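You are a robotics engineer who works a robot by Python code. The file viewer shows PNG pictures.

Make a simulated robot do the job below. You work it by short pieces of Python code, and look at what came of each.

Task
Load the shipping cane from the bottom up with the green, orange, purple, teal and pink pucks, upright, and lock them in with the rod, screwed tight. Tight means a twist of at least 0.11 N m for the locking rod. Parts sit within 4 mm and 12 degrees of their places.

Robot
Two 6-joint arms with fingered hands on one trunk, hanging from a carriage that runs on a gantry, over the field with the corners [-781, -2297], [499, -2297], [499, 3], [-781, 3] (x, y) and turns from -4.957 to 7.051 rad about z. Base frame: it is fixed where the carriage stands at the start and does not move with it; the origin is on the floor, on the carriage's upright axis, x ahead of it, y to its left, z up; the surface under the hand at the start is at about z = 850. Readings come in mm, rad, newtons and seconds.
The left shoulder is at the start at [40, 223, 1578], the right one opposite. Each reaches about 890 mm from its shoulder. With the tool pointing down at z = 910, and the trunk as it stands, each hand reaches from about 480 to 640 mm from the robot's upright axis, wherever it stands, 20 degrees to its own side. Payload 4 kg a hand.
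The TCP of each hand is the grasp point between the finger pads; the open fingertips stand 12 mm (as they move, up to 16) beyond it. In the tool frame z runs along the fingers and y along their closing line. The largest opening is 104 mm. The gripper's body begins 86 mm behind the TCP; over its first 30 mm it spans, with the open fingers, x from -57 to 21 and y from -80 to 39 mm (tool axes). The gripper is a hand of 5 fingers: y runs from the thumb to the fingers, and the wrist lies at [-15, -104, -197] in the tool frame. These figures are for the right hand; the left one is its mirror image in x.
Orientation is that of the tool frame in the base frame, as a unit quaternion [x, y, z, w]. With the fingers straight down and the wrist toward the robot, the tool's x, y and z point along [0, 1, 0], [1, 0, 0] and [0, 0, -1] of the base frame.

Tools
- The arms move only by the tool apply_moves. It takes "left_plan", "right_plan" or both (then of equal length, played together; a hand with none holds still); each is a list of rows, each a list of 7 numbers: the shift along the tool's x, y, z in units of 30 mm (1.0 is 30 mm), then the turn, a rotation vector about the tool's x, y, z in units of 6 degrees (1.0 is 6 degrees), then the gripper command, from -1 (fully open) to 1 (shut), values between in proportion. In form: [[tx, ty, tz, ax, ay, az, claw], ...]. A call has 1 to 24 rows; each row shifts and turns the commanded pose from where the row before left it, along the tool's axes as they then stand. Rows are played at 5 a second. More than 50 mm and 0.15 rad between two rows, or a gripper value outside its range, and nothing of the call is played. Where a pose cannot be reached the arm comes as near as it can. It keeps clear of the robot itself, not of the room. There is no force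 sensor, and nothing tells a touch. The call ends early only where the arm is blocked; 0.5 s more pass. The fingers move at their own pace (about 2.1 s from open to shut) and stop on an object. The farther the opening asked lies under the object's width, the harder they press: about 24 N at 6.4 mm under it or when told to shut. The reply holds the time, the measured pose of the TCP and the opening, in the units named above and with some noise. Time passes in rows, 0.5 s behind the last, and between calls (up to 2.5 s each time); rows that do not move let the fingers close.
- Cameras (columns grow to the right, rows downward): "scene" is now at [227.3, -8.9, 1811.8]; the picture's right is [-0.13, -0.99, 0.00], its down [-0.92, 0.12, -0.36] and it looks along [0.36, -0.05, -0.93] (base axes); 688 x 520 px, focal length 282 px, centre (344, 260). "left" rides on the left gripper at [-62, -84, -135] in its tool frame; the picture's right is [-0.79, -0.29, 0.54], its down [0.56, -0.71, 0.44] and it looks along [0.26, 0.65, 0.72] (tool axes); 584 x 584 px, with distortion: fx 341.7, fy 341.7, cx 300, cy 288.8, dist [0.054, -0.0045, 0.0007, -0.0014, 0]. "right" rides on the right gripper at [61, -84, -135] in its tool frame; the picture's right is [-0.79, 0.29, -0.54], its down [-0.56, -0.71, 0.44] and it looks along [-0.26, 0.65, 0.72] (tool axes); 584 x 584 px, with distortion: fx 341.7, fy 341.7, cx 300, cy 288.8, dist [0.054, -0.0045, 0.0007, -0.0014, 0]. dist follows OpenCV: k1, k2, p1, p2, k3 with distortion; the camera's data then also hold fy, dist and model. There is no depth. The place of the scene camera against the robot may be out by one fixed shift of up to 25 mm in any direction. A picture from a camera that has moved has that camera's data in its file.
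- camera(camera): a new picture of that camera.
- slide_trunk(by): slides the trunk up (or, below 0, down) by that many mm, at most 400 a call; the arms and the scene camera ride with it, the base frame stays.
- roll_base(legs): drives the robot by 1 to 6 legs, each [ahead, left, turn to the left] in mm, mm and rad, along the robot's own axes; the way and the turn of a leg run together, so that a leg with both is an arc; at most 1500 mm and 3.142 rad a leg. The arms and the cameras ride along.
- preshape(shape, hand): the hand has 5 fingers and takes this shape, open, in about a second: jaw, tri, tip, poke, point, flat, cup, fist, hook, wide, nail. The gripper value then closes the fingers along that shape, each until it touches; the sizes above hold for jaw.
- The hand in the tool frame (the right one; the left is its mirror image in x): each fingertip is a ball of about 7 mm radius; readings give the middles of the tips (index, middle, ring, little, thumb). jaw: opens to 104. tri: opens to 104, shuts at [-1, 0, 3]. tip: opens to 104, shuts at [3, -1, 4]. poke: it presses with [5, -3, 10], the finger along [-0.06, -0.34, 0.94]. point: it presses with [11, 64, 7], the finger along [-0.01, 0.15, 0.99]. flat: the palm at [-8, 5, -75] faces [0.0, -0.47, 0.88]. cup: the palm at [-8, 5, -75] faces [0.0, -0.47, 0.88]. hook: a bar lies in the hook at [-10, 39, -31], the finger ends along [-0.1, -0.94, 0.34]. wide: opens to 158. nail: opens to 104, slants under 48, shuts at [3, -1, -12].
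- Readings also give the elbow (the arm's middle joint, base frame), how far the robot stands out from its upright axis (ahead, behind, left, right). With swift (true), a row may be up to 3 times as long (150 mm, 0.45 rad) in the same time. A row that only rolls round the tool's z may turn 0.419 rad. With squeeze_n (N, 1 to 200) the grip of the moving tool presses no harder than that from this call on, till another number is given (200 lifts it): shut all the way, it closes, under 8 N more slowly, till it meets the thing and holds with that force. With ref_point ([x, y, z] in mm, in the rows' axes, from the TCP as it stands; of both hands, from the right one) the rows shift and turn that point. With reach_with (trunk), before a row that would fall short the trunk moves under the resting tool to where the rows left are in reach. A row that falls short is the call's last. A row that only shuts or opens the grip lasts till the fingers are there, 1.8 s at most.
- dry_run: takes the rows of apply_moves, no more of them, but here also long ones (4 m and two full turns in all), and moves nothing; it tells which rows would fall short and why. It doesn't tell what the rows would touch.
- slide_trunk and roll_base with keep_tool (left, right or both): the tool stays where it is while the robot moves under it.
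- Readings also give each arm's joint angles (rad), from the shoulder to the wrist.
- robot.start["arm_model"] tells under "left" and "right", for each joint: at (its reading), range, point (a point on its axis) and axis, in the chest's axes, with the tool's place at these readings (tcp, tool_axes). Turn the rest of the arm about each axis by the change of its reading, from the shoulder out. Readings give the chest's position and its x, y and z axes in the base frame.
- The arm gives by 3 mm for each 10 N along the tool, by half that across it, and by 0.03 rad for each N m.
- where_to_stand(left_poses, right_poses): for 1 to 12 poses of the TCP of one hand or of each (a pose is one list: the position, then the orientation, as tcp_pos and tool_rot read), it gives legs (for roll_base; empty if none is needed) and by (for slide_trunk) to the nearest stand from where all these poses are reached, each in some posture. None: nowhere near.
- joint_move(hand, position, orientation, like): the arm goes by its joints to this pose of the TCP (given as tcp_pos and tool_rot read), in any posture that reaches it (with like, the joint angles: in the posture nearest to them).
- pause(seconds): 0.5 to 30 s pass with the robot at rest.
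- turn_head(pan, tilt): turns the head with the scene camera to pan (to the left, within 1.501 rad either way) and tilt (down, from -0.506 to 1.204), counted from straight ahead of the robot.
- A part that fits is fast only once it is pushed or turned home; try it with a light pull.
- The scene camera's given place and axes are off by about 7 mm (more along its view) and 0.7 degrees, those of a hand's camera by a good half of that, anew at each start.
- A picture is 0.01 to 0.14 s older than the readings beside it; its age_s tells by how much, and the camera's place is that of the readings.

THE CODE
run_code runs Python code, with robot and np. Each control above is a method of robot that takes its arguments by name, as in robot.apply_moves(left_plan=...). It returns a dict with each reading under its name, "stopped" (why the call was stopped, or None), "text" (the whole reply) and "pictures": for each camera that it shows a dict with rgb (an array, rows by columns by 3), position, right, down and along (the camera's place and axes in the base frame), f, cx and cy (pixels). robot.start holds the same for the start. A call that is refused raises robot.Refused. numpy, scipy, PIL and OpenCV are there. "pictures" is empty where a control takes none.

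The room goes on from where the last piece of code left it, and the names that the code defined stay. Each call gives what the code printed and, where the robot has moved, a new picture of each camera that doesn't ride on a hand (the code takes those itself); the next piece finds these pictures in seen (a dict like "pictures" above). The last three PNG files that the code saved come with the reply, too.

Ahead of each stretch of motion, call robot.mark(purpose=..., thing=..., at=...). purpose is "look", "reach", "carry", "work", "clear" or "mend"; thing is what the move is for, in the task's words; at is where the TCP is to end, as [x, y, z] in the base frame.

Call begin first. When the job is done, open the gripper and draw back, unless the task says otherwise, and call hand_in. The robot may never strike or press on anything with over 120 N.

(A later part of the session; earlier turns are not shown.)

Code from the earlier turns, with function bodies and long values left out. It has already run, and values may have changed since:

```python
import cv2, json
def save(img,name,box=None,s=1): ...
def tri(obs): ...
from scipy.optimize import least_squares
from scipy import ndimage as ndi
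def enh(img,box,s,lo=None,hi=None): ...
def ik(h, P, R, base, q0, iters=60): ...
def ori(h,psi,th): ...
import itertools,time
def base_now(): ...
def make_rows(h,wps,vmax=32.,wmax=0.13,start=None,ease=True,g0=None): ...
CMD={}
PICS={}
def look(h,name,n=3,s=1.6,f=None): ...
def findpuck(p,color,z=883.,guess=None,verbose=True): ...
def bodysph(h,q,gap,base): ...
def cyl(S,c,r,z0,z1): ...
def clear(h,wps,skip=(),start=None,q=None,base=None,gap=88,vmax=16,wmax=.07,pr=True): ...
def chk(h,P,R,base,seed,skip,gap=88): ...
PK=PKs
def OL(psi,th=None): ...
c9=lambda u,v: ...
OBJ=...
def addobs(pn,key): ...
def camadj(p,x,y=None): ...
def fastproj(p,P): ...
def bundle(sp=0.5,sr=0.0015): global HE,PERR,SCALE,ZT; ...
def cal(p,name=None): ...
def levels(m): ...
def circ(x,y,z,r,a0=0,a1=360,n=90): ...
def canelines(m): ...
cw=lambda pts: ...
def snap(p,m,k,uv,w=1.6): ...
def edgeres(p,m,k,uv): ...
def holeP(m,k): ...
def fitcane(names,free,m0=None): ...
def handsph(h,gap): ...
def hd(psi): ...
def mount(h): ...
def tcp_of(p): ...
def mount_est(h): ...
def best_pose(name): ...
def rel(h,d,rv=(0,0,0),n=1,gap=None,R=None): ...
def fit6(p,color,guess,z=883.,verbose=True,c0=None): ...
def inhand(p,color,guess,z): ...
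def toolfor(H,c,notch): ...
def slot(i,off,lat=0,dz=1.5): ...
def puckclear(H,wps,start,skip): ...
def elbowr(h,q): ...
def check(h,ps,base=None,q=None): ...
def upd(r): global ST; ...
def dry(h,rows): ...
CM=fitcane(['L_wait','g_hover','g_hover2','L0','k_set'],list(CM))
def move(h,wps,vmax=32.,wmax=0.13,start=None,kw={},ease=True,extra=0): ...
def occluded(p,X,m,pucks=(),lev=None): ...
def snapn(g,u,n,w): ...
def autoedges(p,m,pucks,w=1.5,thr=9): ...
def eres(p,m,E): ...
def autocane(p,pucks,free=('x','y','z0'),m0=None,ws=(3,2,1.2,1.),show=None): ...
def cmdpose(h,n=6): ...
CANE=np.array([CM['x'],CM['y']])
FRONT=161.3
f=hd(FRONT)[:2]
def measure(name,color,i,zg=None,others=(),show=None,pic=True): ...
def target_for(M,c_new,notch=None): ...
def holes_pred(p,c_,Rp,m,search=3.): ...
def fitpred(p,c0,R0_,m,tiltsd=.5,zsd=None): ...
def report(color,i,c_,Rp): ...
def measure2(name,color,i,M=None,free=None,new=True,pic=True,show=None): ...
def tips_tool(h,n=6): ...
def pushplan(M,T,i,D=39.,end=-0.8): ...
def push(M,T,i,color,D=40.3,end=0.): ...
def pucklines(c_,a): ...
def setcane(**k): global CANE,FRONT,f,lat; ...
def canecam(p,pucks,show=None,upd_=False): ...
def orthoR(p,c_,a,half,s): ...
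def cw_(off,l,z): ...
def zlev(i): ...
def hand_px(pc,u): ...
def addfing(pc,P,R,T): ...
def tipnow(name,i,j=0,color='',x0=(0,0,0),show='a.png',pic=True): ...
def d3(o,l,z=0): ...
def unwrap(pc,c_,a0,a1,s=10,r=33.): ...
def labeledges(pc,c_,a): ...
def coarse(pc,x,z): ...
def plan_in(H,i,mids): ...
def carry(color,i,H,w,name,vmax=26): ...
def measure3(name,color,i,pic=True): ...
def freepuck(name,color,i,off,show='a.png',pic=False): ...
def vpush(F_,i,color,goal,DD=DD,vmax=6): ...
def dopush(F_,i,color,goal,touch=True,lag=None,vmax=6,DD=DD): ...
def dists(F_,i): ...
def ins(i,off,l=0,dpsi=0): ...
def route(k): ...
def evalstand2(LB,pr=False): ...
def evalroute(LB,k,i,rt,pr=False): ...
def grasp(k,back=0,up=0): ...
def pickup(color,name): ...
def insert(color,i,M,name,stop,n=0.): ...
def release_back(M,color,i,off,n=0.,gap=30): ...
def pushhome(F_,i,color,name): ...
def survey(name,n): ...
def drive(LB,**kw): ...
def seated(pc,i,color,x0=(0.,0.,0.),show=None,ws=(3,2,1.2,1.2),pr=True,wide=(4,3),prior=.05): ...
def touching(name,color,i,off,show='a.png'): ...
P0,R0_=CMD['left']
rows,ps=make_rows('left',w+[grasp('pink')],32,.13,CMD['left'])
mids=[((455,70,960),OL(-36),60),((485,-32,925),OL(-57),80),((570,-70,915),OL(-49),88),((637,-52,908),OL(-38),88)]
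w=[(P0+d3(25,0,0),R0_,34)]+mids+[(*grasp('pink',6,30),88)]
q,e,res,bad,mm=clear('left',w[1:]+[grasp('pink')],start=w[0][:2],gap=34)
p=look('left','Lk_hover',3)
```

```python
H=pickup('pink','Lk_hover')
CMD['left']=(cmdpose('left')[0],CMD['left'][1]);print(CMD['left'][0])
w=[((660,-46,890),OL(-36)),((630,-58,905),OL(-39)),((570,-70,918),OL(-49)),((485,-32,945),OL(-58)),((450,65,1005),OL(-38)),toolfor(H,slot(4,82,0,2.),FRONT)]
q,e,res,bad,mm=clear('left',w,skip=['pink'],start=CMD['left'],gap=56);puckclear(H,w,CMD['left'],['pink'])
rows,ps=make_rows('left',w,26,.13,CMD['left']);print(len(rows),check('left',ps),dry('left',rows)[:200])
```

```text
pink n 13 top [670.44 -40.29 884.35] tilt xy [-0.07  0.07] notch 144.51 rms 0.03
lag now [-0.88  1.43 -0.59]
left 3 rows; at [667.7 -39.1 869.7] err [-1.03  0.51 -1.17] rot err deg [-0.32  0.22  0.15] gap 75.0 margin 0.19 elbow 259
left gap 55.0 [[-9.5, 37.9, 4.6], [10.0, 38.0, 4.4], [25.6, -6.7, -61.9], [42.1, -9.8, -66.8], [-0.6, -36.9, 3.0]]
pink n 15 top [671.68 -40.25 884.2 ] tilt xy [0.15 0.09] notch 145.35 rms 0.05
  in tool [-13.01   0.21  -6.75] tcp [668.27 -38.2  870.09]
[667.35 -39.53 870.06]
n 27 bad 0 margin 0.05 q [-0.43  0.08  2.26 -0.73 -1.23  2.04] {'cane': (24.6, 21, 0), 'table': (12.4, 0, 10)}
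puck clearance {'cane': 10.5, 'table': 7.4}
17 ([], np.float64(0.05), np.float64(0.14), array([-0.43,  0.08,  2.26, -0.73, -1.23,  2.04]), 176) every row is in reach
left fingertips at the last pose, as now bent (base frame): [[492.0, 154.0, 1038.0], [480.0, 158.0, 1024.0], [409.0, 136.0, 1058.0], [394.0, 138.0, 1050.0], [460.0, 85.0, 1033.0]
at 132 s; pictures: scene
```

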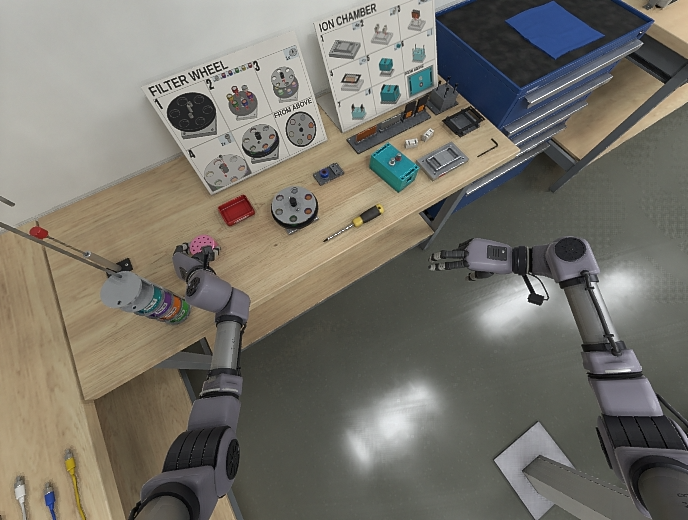

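```python
M=carry('pink',4,H,w,'Lk_pre')
_=canecam(PICS['Lk_pre'],[M[0]]+[slot(j,0,0,0) for j in range(4)],show=(300,220,584,560))
```

```text
18 rows, gap 54.5
cane {'x': 549.78, 'y': 93.07, 'z0': 857.0} n 127 med res 0.10
cane {'x': 549.74, 'y': 93.06, 'z0': 857.05, 'front': 161.02} n 127 med res 0.10
pink n 14 top [ 474.93  121.7  1045.94] tilt xy [-0.59 -1.28] notch 161.03 rms 0.04
pink: off 80.6 lat 2.9 dz 0.29 | far edge up 0.81, left edge up -0.08 mm | notch 0.1
  tcp [ 471.39  122.81 1032.31] minus cmd [ 2.51  2.41 -1.22] in tool [-12.48  -0.04  -6.61]
cane {'x': 549.74, 'y': 93.05, 'z0': 857.05} n 124 med res 0.10
cane {'x': 549.77, 'y': 93.07, 'z0': 857.01, 'front': 161.0} n 124 med res 0.09
at 136 s; pictures: scene, l.png, a.png
```

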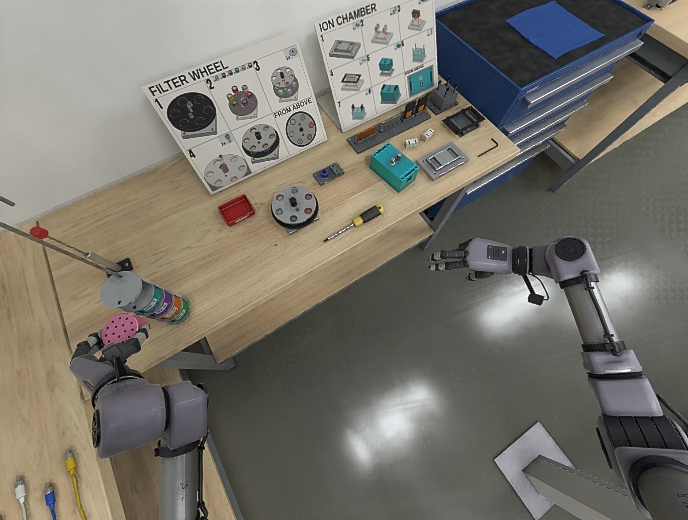

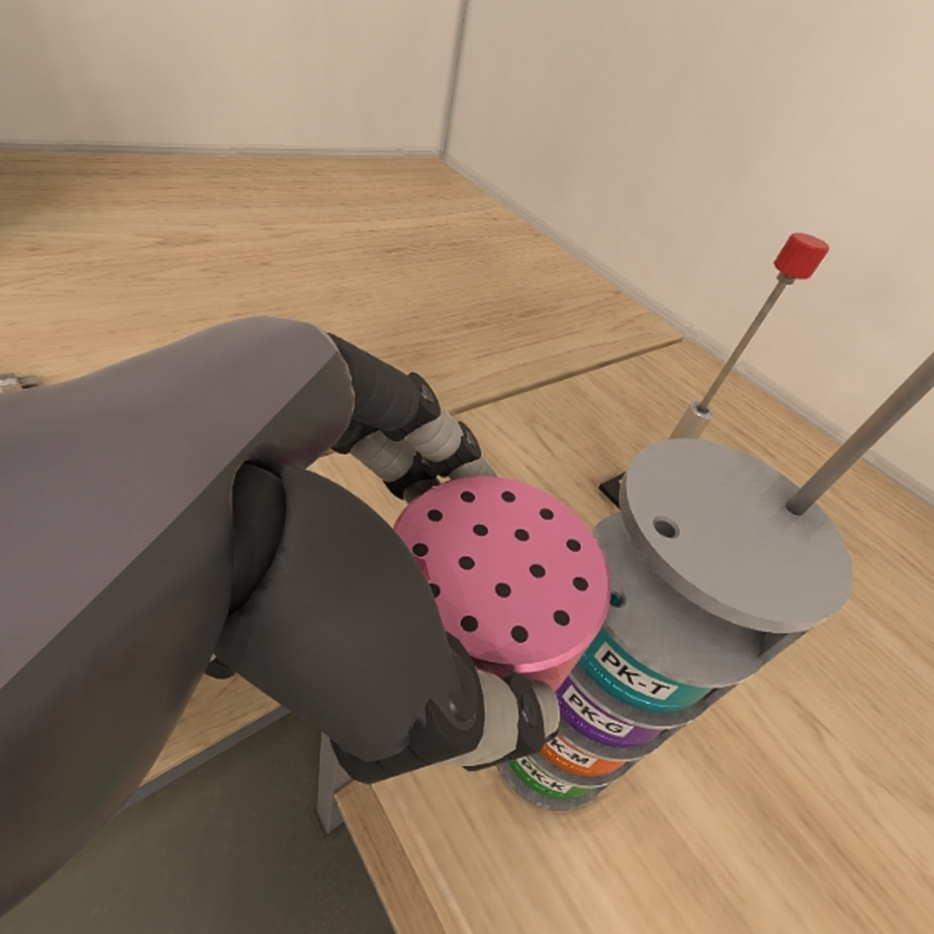

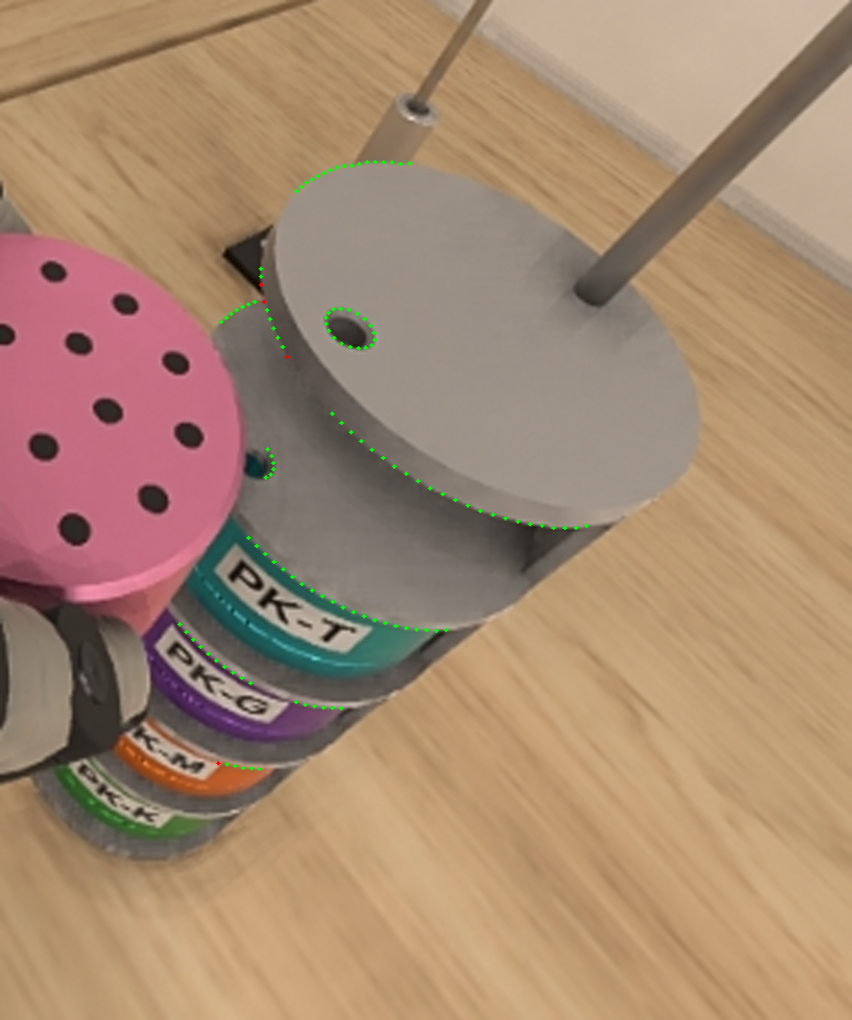

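```python
move('left',[target_for(M,slot(4,73,0.4,1.4)),target_for(M,slot(4,67.5,0.4,1.4))],start=CMD['left'],vmax=6,ease=False)
M=measure3('Lk_mouth','pink',4,pic=False)
c_,Rp=M[:2];dz=c_[2]-slot(4,0,0,0)[2];far=dz+33*(Rp[:2,2]@f);o=(c_[:2]-CANE)@f
assert (0.1<far<2.9 and o<70.2) or 0.7<far<2.3,(far,o)
move('left',[target_for(M,slot(4,58,0,1.4)),target_for(M,slot(4,28.5,0.3,1.3))],start=CMD['left'],vmax=9)
M1=measure2('Lk_in','pink',4,M)
```

```text
left 3 rows; at [ 480.8  116.5 1035.2] err [0.63 2.65 0.47] rot err deg [-0.2   0.2   0.17] gap 54.5 margin 0.25 elbow 251
cane {'x': 549.79, 'y': 93.9, 'z0': 857.67} n 98 med res 0.09
cane {'x': 549.78, 'y': 93.89, 'z0': 857.69, 'front': 160.85} n 98 med res 0.08
pink n 14 top [ 485.73  113.96 1047.8 ] tilt xy [-0.12 -0.03] notch 161.14 rms 0.05
pink: off 67.9 lat -0.9 dz 2.16 | far edge up 0.04, left edge up -0.06 mm | notch 0.2
  tcp [ 481.86  115.29 1034.08] minus cmd [ 1.68  1.44 -0.65] in tool [-12.65  -0.07  -6.71]
left 6 rows; at [ 519.8  103.1 1035.7] err [2.   0.99 1.82] rot err deg [-0.42  0.14 -0.3 ] gap 54.5 margin 0.26 elbow 252
cane {'x': 550.58, 'y': 93.01, 'z0': 856.75} n 65 med res 0.14
cane {'x': 550.63, 'y': 93.0, 'z0': 856.68, 'front': 160.48} n 64 med res 0.11
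  holes [1, 9] rms 0.00
pink: off 28.2 lat 0.1 dz 1.98 | far edge up 0.01, left edge up -0.11 mm | notch 0.3
  tcp [ 518.99  102.98 1034.23] minus cmd [1.19 0.87 0.35] in tool [-12.83   0.4   -6.07]
at 139 s; pictures: scene, l.png
```

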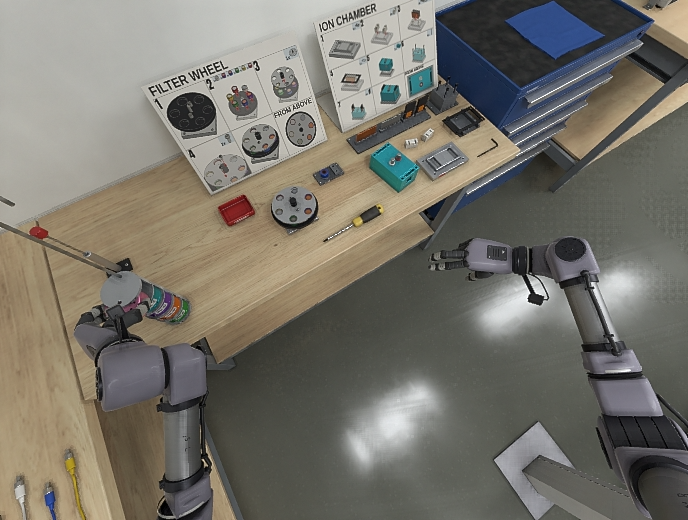

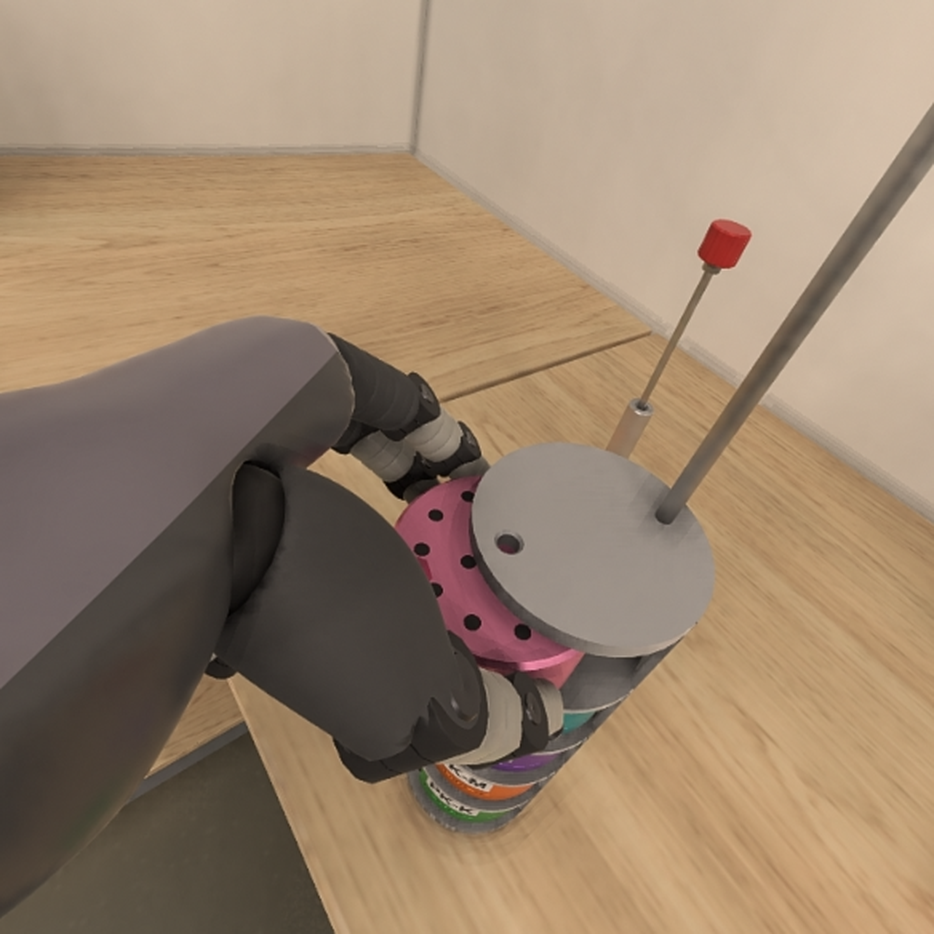

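```python
def autoedges(p,m,pucks,w=1.5,thr=9):
    g=cv2.GaussianBlur(p['rgb'].astype(np.float32),(0,0),0.6);out=[];o=p['position']
    for k,z in levels(m).items():
        sp=178 if k=='s5t' else 105
        a=np.radians(np.arange(m['front']-sp,m['front']+sp+1,3.));N=np.c_[np.cos(a),np.sin(a),0*a];X=np.array([m['x'],m['y'],z])+m['R']*N
        V=o-X;V/=np.linalg.norm(V,axis=1)[:,None];facing=(V*N).sum(1);up=(o[2]>z)==(k[2]=='t')
        ok=~occluded(p,X,m,pucks,k[1])&((facing<-0.1) if up else (facing>0.25))
        uv=fastproj(p,X);T=fastproj(p,X+np.c_[-N[:,1],N[:,0],0*a]*.5)-uv;T/=np.linalg.norm(T,axis=1)[:,None]
        for u,t,x,n_ in zip(uv[ok],T[ok],X[ok],N[ok]):
            n=np.array([-t[1],t[0]]);e,d=snapn(g,u,n,w)
            if d>thr: out.append((k,0,e,n,n_,d))
        if k[2]=='t' and o[2]>z+10:
            a=np.radians(np.arange(0,360,20.));N=np.c_[np.cos(a),np.sin(a),0*a];X=holeP(m,k)+m.get('hr',4.)*N;ok=~occluded(p,X,m,pucks,k[1])
            uv=fastproj(p,X);T=fastproj(p,X+np.c_[-N[:,1],N[:,0],0*a]*.1)-uv;T/=np.linalg.norm(T,axis=1)[:,None]
            for u,t,n_ in zip(uv[ok],T[ok],N[ok]):
                n=np.array([-t[1],t[0]]);e,d=snapn(g,u,n,w)
                if d>thr: out.append((k,1,e,n,n_,d))
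    return out
M1=measure2('Lk_in','pink',4,M,new=False)
release_back(M1,'pink',4,26.8,0.)
F_=freepuck('Lk_back','pink',4,26.8)
```

```text
cane {'x': 550.65, 'y': 93.11, 'z0': 856.51} n 105 med res 0.13
cane {'x': 550.69, 'y': 93.11, 'z0': 856.47, 'front': 160.56} n 105 med res 0.11
  holes [1, 9] rms 0.00
pink: off 28.2 lat -0.1 dz 2.19 | far edge up 0.01, left edge up -0.11 mm | notch 0.3
  tcp [ 518.93  102.87 1034.44] minus cmd [1.13 0.76 0.56] in tool [-12.83   0.4   -6.07]
6 29.5 [[-5.8, 21.1, 4.1], [10.0, 21.5, 3.5], [25.7, -7.4, -54.6], [42.3, -9.6, -62.6], [-0.2, -21.9, 3.0]]
cane {'x': 549.92, 'y': 94.19, 'z0': 856.82} n 127 med res 0.12
cane {'x': 549.94, 'y': 94.18, 'z0': 856.81, 'front': 160.87} n 128 med res 0.12
tips off/lat/height [[66.5, 25.3, 19.5], [77.8, 25.9, 8.5], [72.2, -17.6, 16.4]] actual minus cmd [-0.25  1.25  1.32]
pink seated: off 27.84 lat -0.38 notch -0.5 deg; notch centre at rod: lat -0.15; n {'b': (14, 24), 's': (14, 14), 'n': (23, 30), 'l': (25, 25)}
  tip distances [46.39 47.6 ]
  holes [1, 8, 9] rms 0.06
pink: off 27.1 lat -0.2 dz -0.05 | far edge up 0.00, left edge up -0.00 mm | notch -0.8
at 144 s; pictures: scene, a.png
```

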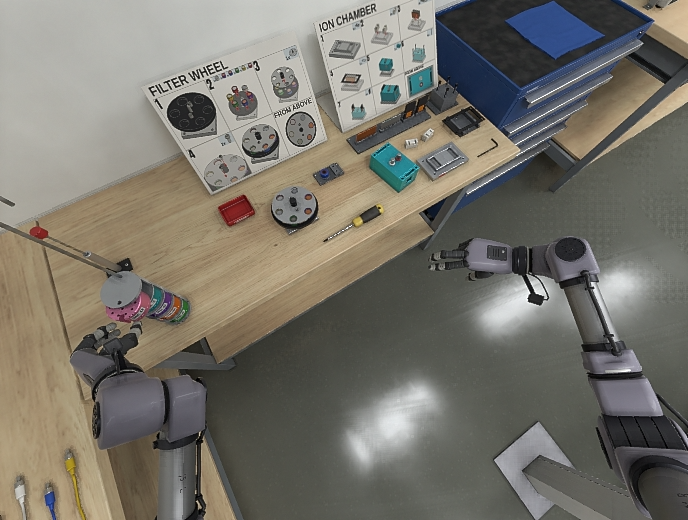

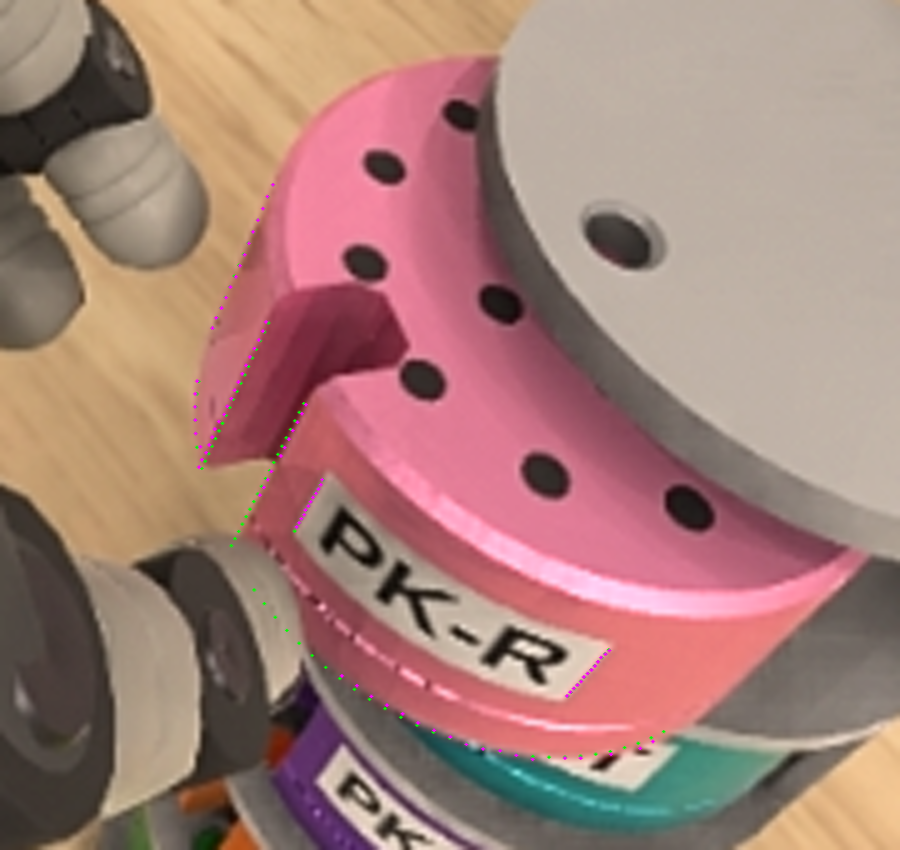

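```python
F_=((F_[0]+[27.1,-.2,-.8])/2,*F_[1:])
off_=CMD['left'][0]-F_[2]
dopush(F_,4,'pink',(7,0.,0.),DD=np.array([40.7,41.1]),lag=np.array([0.4,1.,0.5]))
F_=touching('Lk_p1','pink',4,7,show='b.png');x=F_[0];d=dists(F_,4)
assert 4<x[0]<10 and abs(x[1])<2 and abs(x[2])<6 and np.abs(d-[40.5,41]).max()<1.3
dopush(F_,4,'pink',(0.8,x[1]*.3,np.degrees(x[1]*.3/28)),touch=False,DD=d,vmax=4,lag=(F_[2]-CMD['left'][0])*.7+np.array([0.4,1.,0.5])*.3)
F_=touching('Lk_p2','pink',4,0)
```

```text
to contact [-7.43  0.08]
left 5 rows; at [ 508.5  109.6 1031.6] err [ 0.89 -1.15  1.21] rot err deg [-0.26  0.53 -0.07] gap 28.8 margin 0.29 elbow 260
cane {'x': 550.0, 'y': 95.29, 'z0': 857.12} n 114 med res 0.10
cane {'x': 550.04, 'y': 95.3, 'z0': 857.08, 'front': 160.94} n 114 med res 0.11
from tips [ 5.86 -1.78] actual minus cmd [ 1.44 -0.77  0.48]
pink seated: off 6.62 lat -2.57 notch -0.1 deg; notch centre at rod: lat -2.51; n {'b': (16, 21), 's': (0, 3), 'n': (15, 19), 'l': (15, 15)}
  tip distances [40.52 40.16]
Traceback (most recent call last):
  File "code99", line 6, in <module>
    assert 4<x[0]<10 and abs(x[1])<2 and abs(x[2])<6 and np.abs(d-[40.5,41]).max()<1.3
           ^^^^^^^^^^^^^^^^^^^^^^^^^^^^^^^^^^^^^^^^^^^^^^^^^^^^^^^^^^^^^^^^^^^^^^^^^^^
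AssertionError
at 145 s; pictures: scene, b.png
```

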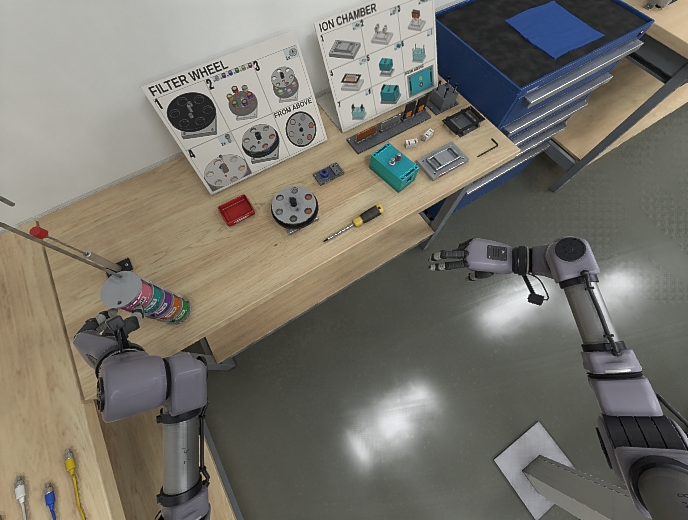

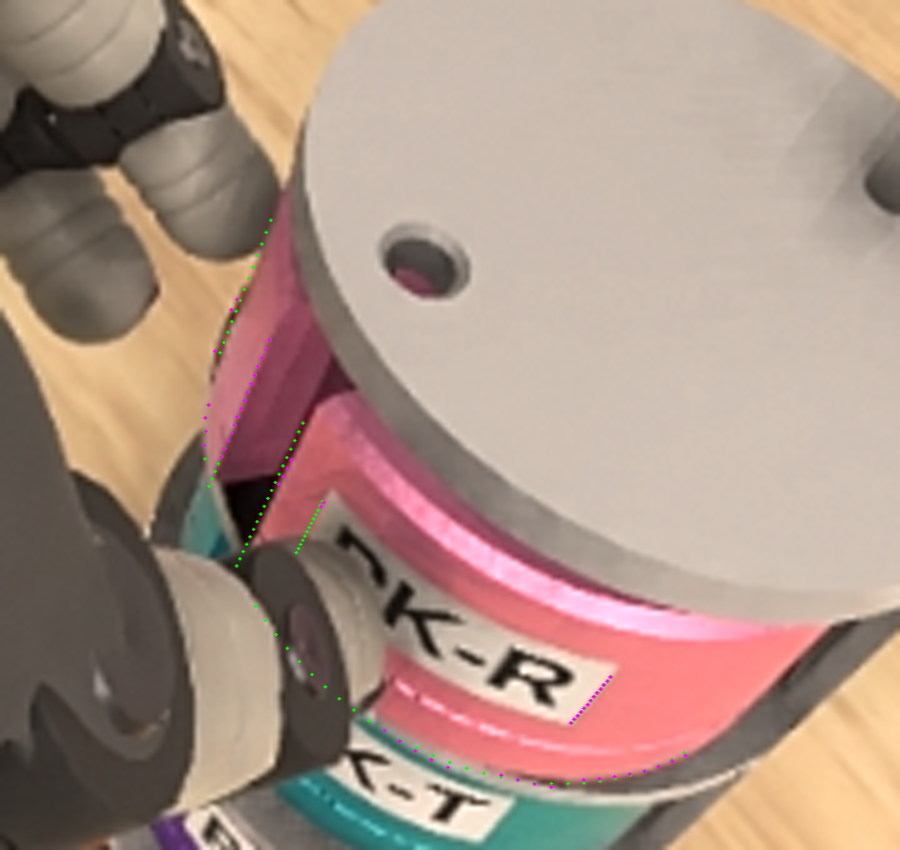

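```python
F_=(np.array([6.4,-2.25,-0.1]),*F_[1:])
dopush(F_,4,'pink',(0.9,-0.2,-0.3),touch=False,DD=dists(F_,4),vmax=4,lag=np.array([1.3,-0.3,0.4]))
F_=touching('Lk_p2','pink',4,0)
```

```text
to contact [0. 0.]
left 2 rows; at [ 516.1  110.4 1030.9] err [ 2.42 -0.14  0.43] rot err deg [-0.14  0.35  0.06] gap 28.8 margin 0.3 elbow 262
cane {'x': 551.08, 'y': 92.51, 'z0': 857.31} n 122 med res 0.10
cane {'x': 551.1, 'y': 92.5, 'z0': 857.28, 'front': 160.6} n 121 med res 0.10
from tips [0.14 1.43] actual minus cmd [1.88 0.72 0.29]
pink seated: off 0.30 lat 0.38 notch -0.8 deg; notch centre at rod: lat 0.77; n {'b': (17, 21), 's': (4, 4), 'n': (12, 17), 'l': (16, 16)}
  tip distances [41.15 40.58]
at 146 s; pictures: scene, a.png
```

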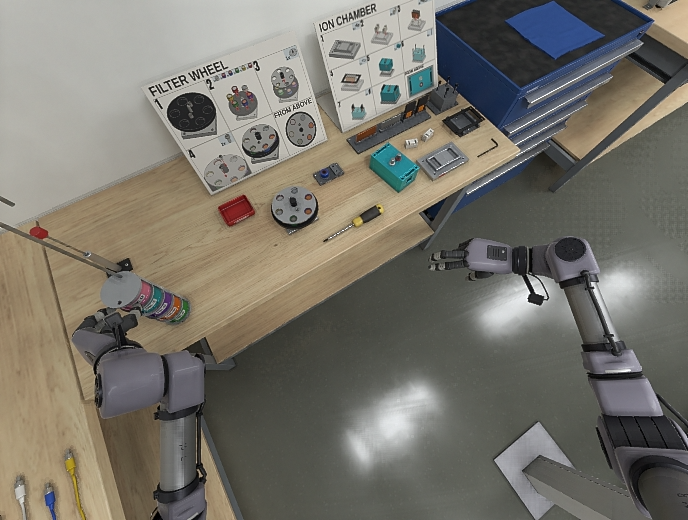

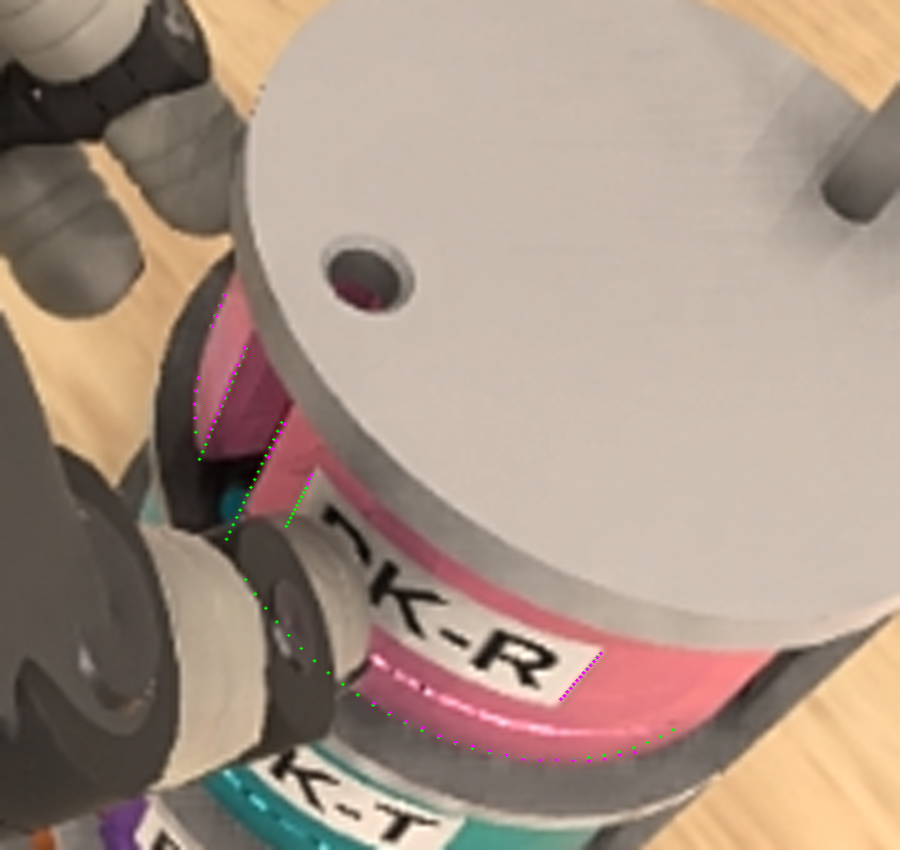

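```python
def redmask(p,near,r=45):
    a=p['rgb'].astype(float);m=(a[...,0]>1.9*a[...,1])&(a[...,0]>1.9*a[...,2])&(a[...,0]>45)
    yy,xx=np.mgrid[:m.shape[0],:m.shape[1]];m&=np.hypot(xx-near[0],yy-near[1])<r
    lab,n=ndi.label(m)
    if n==0: return None
    return ndi.binary_fill_holes(lab==np.argmax(np.bincount(lab.ravel())[1:])+1)
def redcontour(p,near,r=45):
    m=redmask(p,near,r);a=p['rgb'].astype(np.float32);red=(a[...,0]-a[...,1])/(a[...,0]+10)
    up=cv2.resize(red*ndi.binary_dilation(m,iterations=2),None,fx=4,fy=4,interpolation=cv2.INTER_LINEAR)
    th=(np.median(red[m])+np.median(red[ndi.binary_dilation(m,iterations=5)&~ndi.binary_dilation(m,iterations=3)]))/2
    cs,_=cv2.findContours((up>th).astype(np.uint8),cv2.RETR_EXTERNAL,cv2.CHAIN_APPROX_NONE);c=max(cs,key=len)[:,0]
    return (c+.5)/4-.5
def cylsupport(p,c,ax,r,h,dirs):
    u=np.cross(ax,[1,0,0]);u/=np.linalg.norm(u);v=np.cross(ax,u);t=np.linspace(0,2*np.pi,72)[:,None];ring=r*(np.cos(t)*u+np.sin(t)*v)
    return (fastproj(p,np.r_[c+ring+ax*h/2,c+ring-ax*h/2])@dirs.T).max(0)
DIRS=np.c_[np.cos(np.linspace(0,2*np.pi,24,endpoint=False)),np.sin(np.linspace(0,2*np.pi,24,endpoint=False))]
KO=[]
for n in ['Lp_pre','Lp_in','Lp_out','Lt_pre','Lt_in','Lk_pre','Lk_in','L0','R_park']:
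    p=PICS[n].get('cc') or cal(PICS[n],n);c=redcontour(p,fastproj(p,[749,189,1066])[0]);KO.append((n,p,(c@DIRS.T).max(0)+.125))
s=least_squares(lambda x:np.concatenate([cylsupport(p,x[:3],np.array([x[5],x[6],1])/np.linalg.norm([x[5],x[6],1]),x[3],x[4],DIRS)-o for n,p,o in KO]),[749,189,1066,11,20,0,0],loss='soft_l1',f_scale=.4)
print(s.x,np.round(s.fun.reshape(len(KO),-1).std(1),2));KN=s.x
# tube top, rod axis
obs=[('Lo_hover',(793,364)),('Lk_hover',(229,94)),('Lt_hover',(177,112)),('Lk_in',(641,407)),('Lk_pre',(700,410)),('Lp_out',(747,328))]
print('tube top',tri([(PICS[n].get('cc') or cal(PICS[n]),u/1.6-.19,v/1.6-.19) for n,(u,v) in obs]))
obs=[('Lp_in',(815,297)),('Lt_in',(724,416)),('Lk_in',(666,513)),('Lk_pre',(797,506))]
print('handle foot',tri([(PICS[n]['cc'],u/1.6-.19,v/1.6-.19) for n,(u,v) in obs]))
save(enh(PICS['Lp_in']['rgb'],(450,10,540,110),9),'a.png')
q=cal(PICS['Lo_hover']);save(enh(q['rgb'],(440,90,584,260),5),'b.png')
```

```text
[ 743.91  188.2  1074.09   10.43   15.82   -0.09   -0.02] [0.36 0.56 0.4  0.37 0.49 0.47 0.4  0.6  0.67]
tube top (array([744.02, 187.14, 959.63]), [array([ 1.9, -0.8]), array([-0.1,  0.5]), array([-0.7,  1.3]), array([-0.5, -0.7]), array([ 0.8, -0.1]), array([-0.1,  0.6])])
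handle foot (array([ 576.41,   84.56, 1054.89]), [array([ 0.2, -0.3]), array([-0. ,  0.2]), array([0.2, 0.2]), array([-0.4, -0.2])])
at 146 s; pictures: a.png, b.png
```

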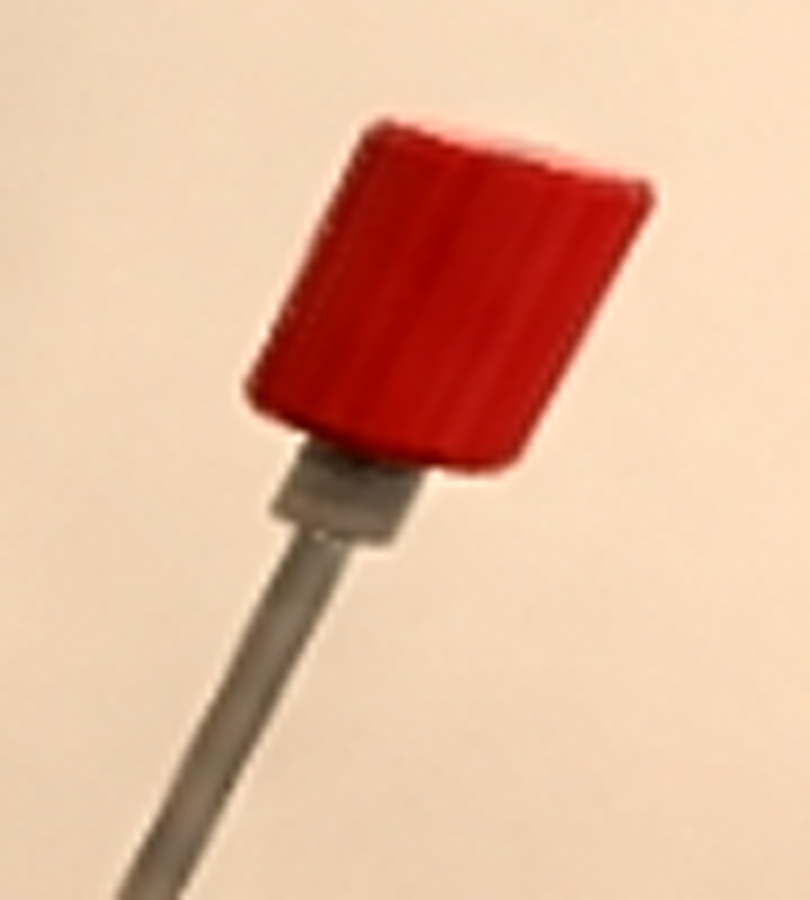

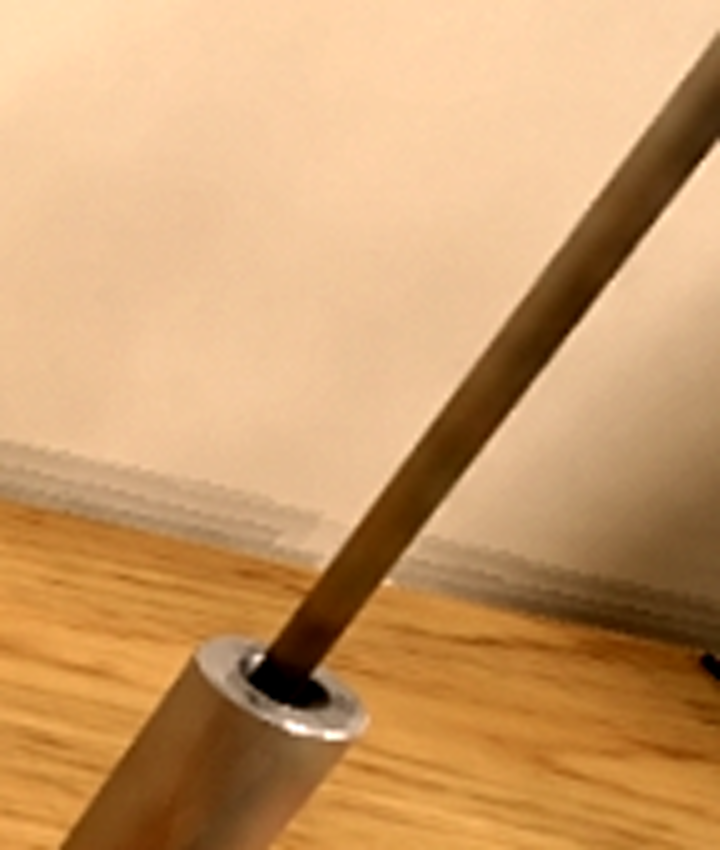

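```python
for k in PK: PK[k]=None
KNOB=np.array([744,188,1074.]);HOLE=holeP(CM,'s5t');print(HOLE)
HND=np.array([576.4,84.6])
def obst(skip=()):
    o={'cane':(CANE,37.5,849,1054.8),'handle':(HND,3.6,1054,1305),'hook':(HND-f*22,22,1255,1310),'rod':(KNOB[:2],11,849,1083),'wheel':(np.array([635,-322]),72,849,915),'tray':(np.array([735,-168]),55,849,875),'table':(np.array([3455,0]),3000,0,850)}
    return {k:v for k,v in o.items() if k not in skip}
def ikm(h,P,R,b,seeds):
    best=None
    for s in seeds:
        q,o,m=ik(h,P,R,b,s,40)
        if o and (best is None or m>best[1]): best=(q,m)
    return best
SL=[[0,.2,1.8,.5,-1.2,.2],[.3,.4,1.5,1.2,-1.2,-.5]];SR=[[0,.1,1.5,1.2,-1.,-1.],[0,.1,1.5,.3,-1.,0]]
def hclear(q,b,gap=44):
    S,nh=bodysph('left',q,gap,b);O=obst();return min(cyl(S,*O['handle']).min(),cyl(S,*O['hook']).min())
def stroke(b,th):
    P=np.r_[HOLE[:2],1073];r=ikm('left',P,OL(-75,th),b,SL)
    if r is None: return None
    ends=[]
    for sg in (1,-1):
        q=r[0];last=-75
        for psi in range(-75+5*sg,-75+sg*150,sg*5):
            q2,o,m=ik('left',P,OL(psi,th),b,q,20)
            if not o or m<.03 or hclear(q2,b)<5 or np.abs(q2-q).max()>.45: break
            q=q2;last=psi
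        ends.append(last)
    return ends
res=[];t0=time.time()
for hd_,dist,side,z in itertools.product([.35,.6,.85],[400,460],[40,80],[1480,1560]):
    xy=CANE-dist*np.array([np.cos(hd_),np.sin(hd_)])-side*np.array([-np.sin(hd_),np.cos(hd_)]);b=(*xy,hd_,z)
    if xy[1]>0: continue
    rr=[(psi,round(r[1],2)) for psi in (100,120,140) for r in [ikm('right',np.r_[CANE,953]-hd(psi)*6,ori('right',psi,40),b,SR)] if r]
    pk_=[(psi,round(r[1],2)) for psi in (-60,-80) for r in [ikm('left',KNOB,OL(psi,65),b,SL)] if r]
    up=[(psi,round(r[1],2)) for psi in (-45,-75) for r in [ikm('left',np.r_[HOLE[:2],1285],OL(psi,65),b,SL)] if r]
    print(np.array(b),'R',rr,'pick',pk_,'up',up,'stroke',[stroke(b,th) for th in (50,65,80)])
print(time.time()-t0)
```

```text
[ 523.69  101.76 1054.44]
[ 188.17  -82.13    0.35 1480.  ] R [] pick [] up [] stroke [None, None, None]
[ 188.17  -82.13    0.35 1560.  ] R [] pick [] up [] stroke [None, None, None]
[ 201.88 -119.71    0.35 1480.  ] R [] pick [(-80, np.float64(0.04))] up [] stroke [[-75, -120], None, None]
[ 201.88 -119.71    0.35 1560.  ] R [] pick [(-80, np.float64(0.06))] up [] stroke [[-75, -120], None, None]
[ 131.8  -102.71    0.35 1480.  ] R [] pick [] up [] stroke [None, None, None]
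[ 131.8  -102.71    0.35 1560.  ] R [(140, np.float64(0.02))] pick [(-80, np.float64(0.01))] up [] stroke [None, None, None]
[ 145.52 -140.28    0.35 1480.  ] R [] pick [(-80, np.float64(0.07))] up [] stroke [[-75, -120], None, None]
[ 145.52 -140.28    0.35 1560.  ] R [] pick [(-80, np.float64(0.08))] up [] stroke [[-70, -120], None, None]
[ 242.65 -166.27    0.6  1480.  ] R [] pick [] up [] stroke [None, None, None]
[ 242.65 -166.27    0.6  1560.  ] R [] pick [] up [] stroke [[-75, -120], None, None]
[ 265.24 -199.28    0.6  1480.  ] R [] pick [] up [] stroke [[-60, -115], None, None]
[ 265.24 -199.28    0.6  1560.  ] R [] pick [(-80, np.float64(0.01))] up [] stroke [[-55, -120], None, None]
[ 193.13 -200.15    0.6  1480.  ] R [] pick [] up [] stroke [[-75, -115], None, None]
[ 193.13 -200.15    0.6  1560.  ] R [] pick [] up [] stroke [[-70, -120], None, None]
[ 215.72 -233.16    0.6  1480.  ] R [] pick [(-80, np.float64(0.02))] up [] stroke [[-60, -115], None, None]
[ 215.72 -233.16    0.6  1560.  ] R [] pick [(-80, np.float64(0.04))] up [] stroke [[-55, -120], [-75, -115], None]
[ 316.26 -234.31    0.85 1480.  ] R [] pick [] up [] stroke [[-65, -95], None, None]
[ 316.26 -234.31    0.85 1560.  ] R [] pick [] up [] stroke [[-60, -110], None, None]
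[ 346.31 -260.71    0.85 1480.  ] R [] pick [] up [] stroke [[-45, -100], [-75, -100], None]
[ 346.31 -260.71    0.85 1560.  ] R [] pick [] up [] stroke [[-40, -110], [-65, -115], None]
[ 276.66 -279.39    0.85 1480.  ] R [] pick [] up [] stroke [[-60, -100], None, None]
[ 276.66 -279.39    0.85 1560.  ] R [] pick [] up [] stroke [[-55, -120], None, None]
[ 306.71 -305.79    0.85 1480.  ] R [] pick [] up [] stroke [[-45, -100], [-70, -105], None]
[ 306.71 -305.79    0.85 1560.  ] R [] pick [] up [] stroke [[-40, -120], [-60, -115], None]
15.216810703277588
at 146 s; pictures: none, as the robot has not moved
```

```python
def stroke(b,th,p0=-95,z=1073):
    P=np.r_[HOLE[:2],z];r=ikm('left',P,OL(p0,th),b,SL+[[0,0,1.8,-.8,-1,2.]])
    if r is None: return None
    ends=[]
    for sg in (1,-1):
        q=r[0];last=p0
        for psi in range(p0+5*sg,p0+sg*190,sg*5):
            q2,o,m=ik('left',P,OL(psi,th),b,q,20)
            if not o or m<.02 or hclear(q2,b)<5 or np.abs(q2-q).max()>.45: break
            q=q2;last=psi
        ends.append(last)
    return ends
t0=time.time()
for hd_,dist,side,z in itertools.product([.5,.8],[470,540],[20,50,80],[1500]):
    xy=CANE-dist*np.array([np.cos(hd_),np.sin(hd_)])-side*np.array([-np.sin(hd_),np.cos(hd_)]);b=(*xy,hd_,z)
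    rr=[(psi,th,round(float(r[1]),2)) for th in (10,30) for psi in (110,130,150) for r in [ikm('right',np.r_[CANE,953]-hd(psi)*4,ori('right',psi,th),b,SR)] if r]
    print(np.array(b),'R',rr,'stroke',[stroke(b,th) for th in (15,30,45)])
print(time.time()-t0)
```

```text
[ 147.32 -150.28    0.5  1500.  ] R [(110, 10, 0.08), (130, 10, 0.15), (130, 30, 0.04), (150, 30, 0.09)] stroke [[-50, -120], [-65, -120], [-85, -120]]
[ 161.71 -176.61    0.5  1500.  ] R [(110, 10, 0.02), (130, 10, 0.1), (150, 30, 0.03)] stroke [[-40, -120], [-55, -120], [-70, -120]]
[ 176.09 -202.94    0.5  1500.  ] R [(130, 10, 0.05)] stroke [[-35, -120], [-45, -120], [-55, -120]]
[  85.89 -183.84    0.5  1500.  ] R [(110, 10, 0.11), (130, 30, 0.07)] stroke [[-45, -105], [-60, -115], [-75, -120]]
[ 100.28 -210.17    0.5  1500.  ] R [(110, 10, 0.06), (130, 30, 0.01)] stroke [[-40, -105], [-50, -115], [-65, -120]]
[ 114.66 -236.5     0.5  1500.  ] R [(110, 10, 0.02)] stroke [[-30, -100], [-40, -115], [-55, -120]]
[ 237.09 -258.49    0.8  1500.  ] R [(110, 10, 0.0), (130, 10, 0.09), (150, 10, 0.15), (150, 30, 0.05)] stroke [[-30, -105], [-45, -120], [-65, -115]]
[ 258.62 -279.39    0.8  1500.  ] R [(130, 10, 0.04), (150, 10, 0.1)] stroke [[-25, -105], [-35, -110], [-50, -110]]
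[ 280.14 -300.29    0.8  1500.  ] R [(150, 10, 0.05)] stroke [[-15, -105], [-25, -105], [-40, -110]]
[ 188.33 -308.71    0.8  1500.  ] R [(110, 10, 0.04), (130, 10, 0.12), (150, 30, 0.08)] stroke [None, [-40, -95], [-55, -115]]
[ 209.85 -329.61    0.8  1500.  ] R [(130, 10, 0.07), (150, 30, 0.03)] stroke [None, [-30, -95], [-45, -115]]
[ 231.37 -350.51    0.8  1500.  ] R [(130, 10, 0.03)] stroke [None, [-20, -95], [-35, -115]]
8.551233768463135
at 146 s; pictures: none, as the robot has not moved
```

```python
import inspect
p=look('scene','sc_r0',3,1.6);p=look('left','l_r0',3,1.6);p=look('right','r_r0',3,1.6)
```

```text
at 146 s; pictures: s.png, l.png, r.png
```

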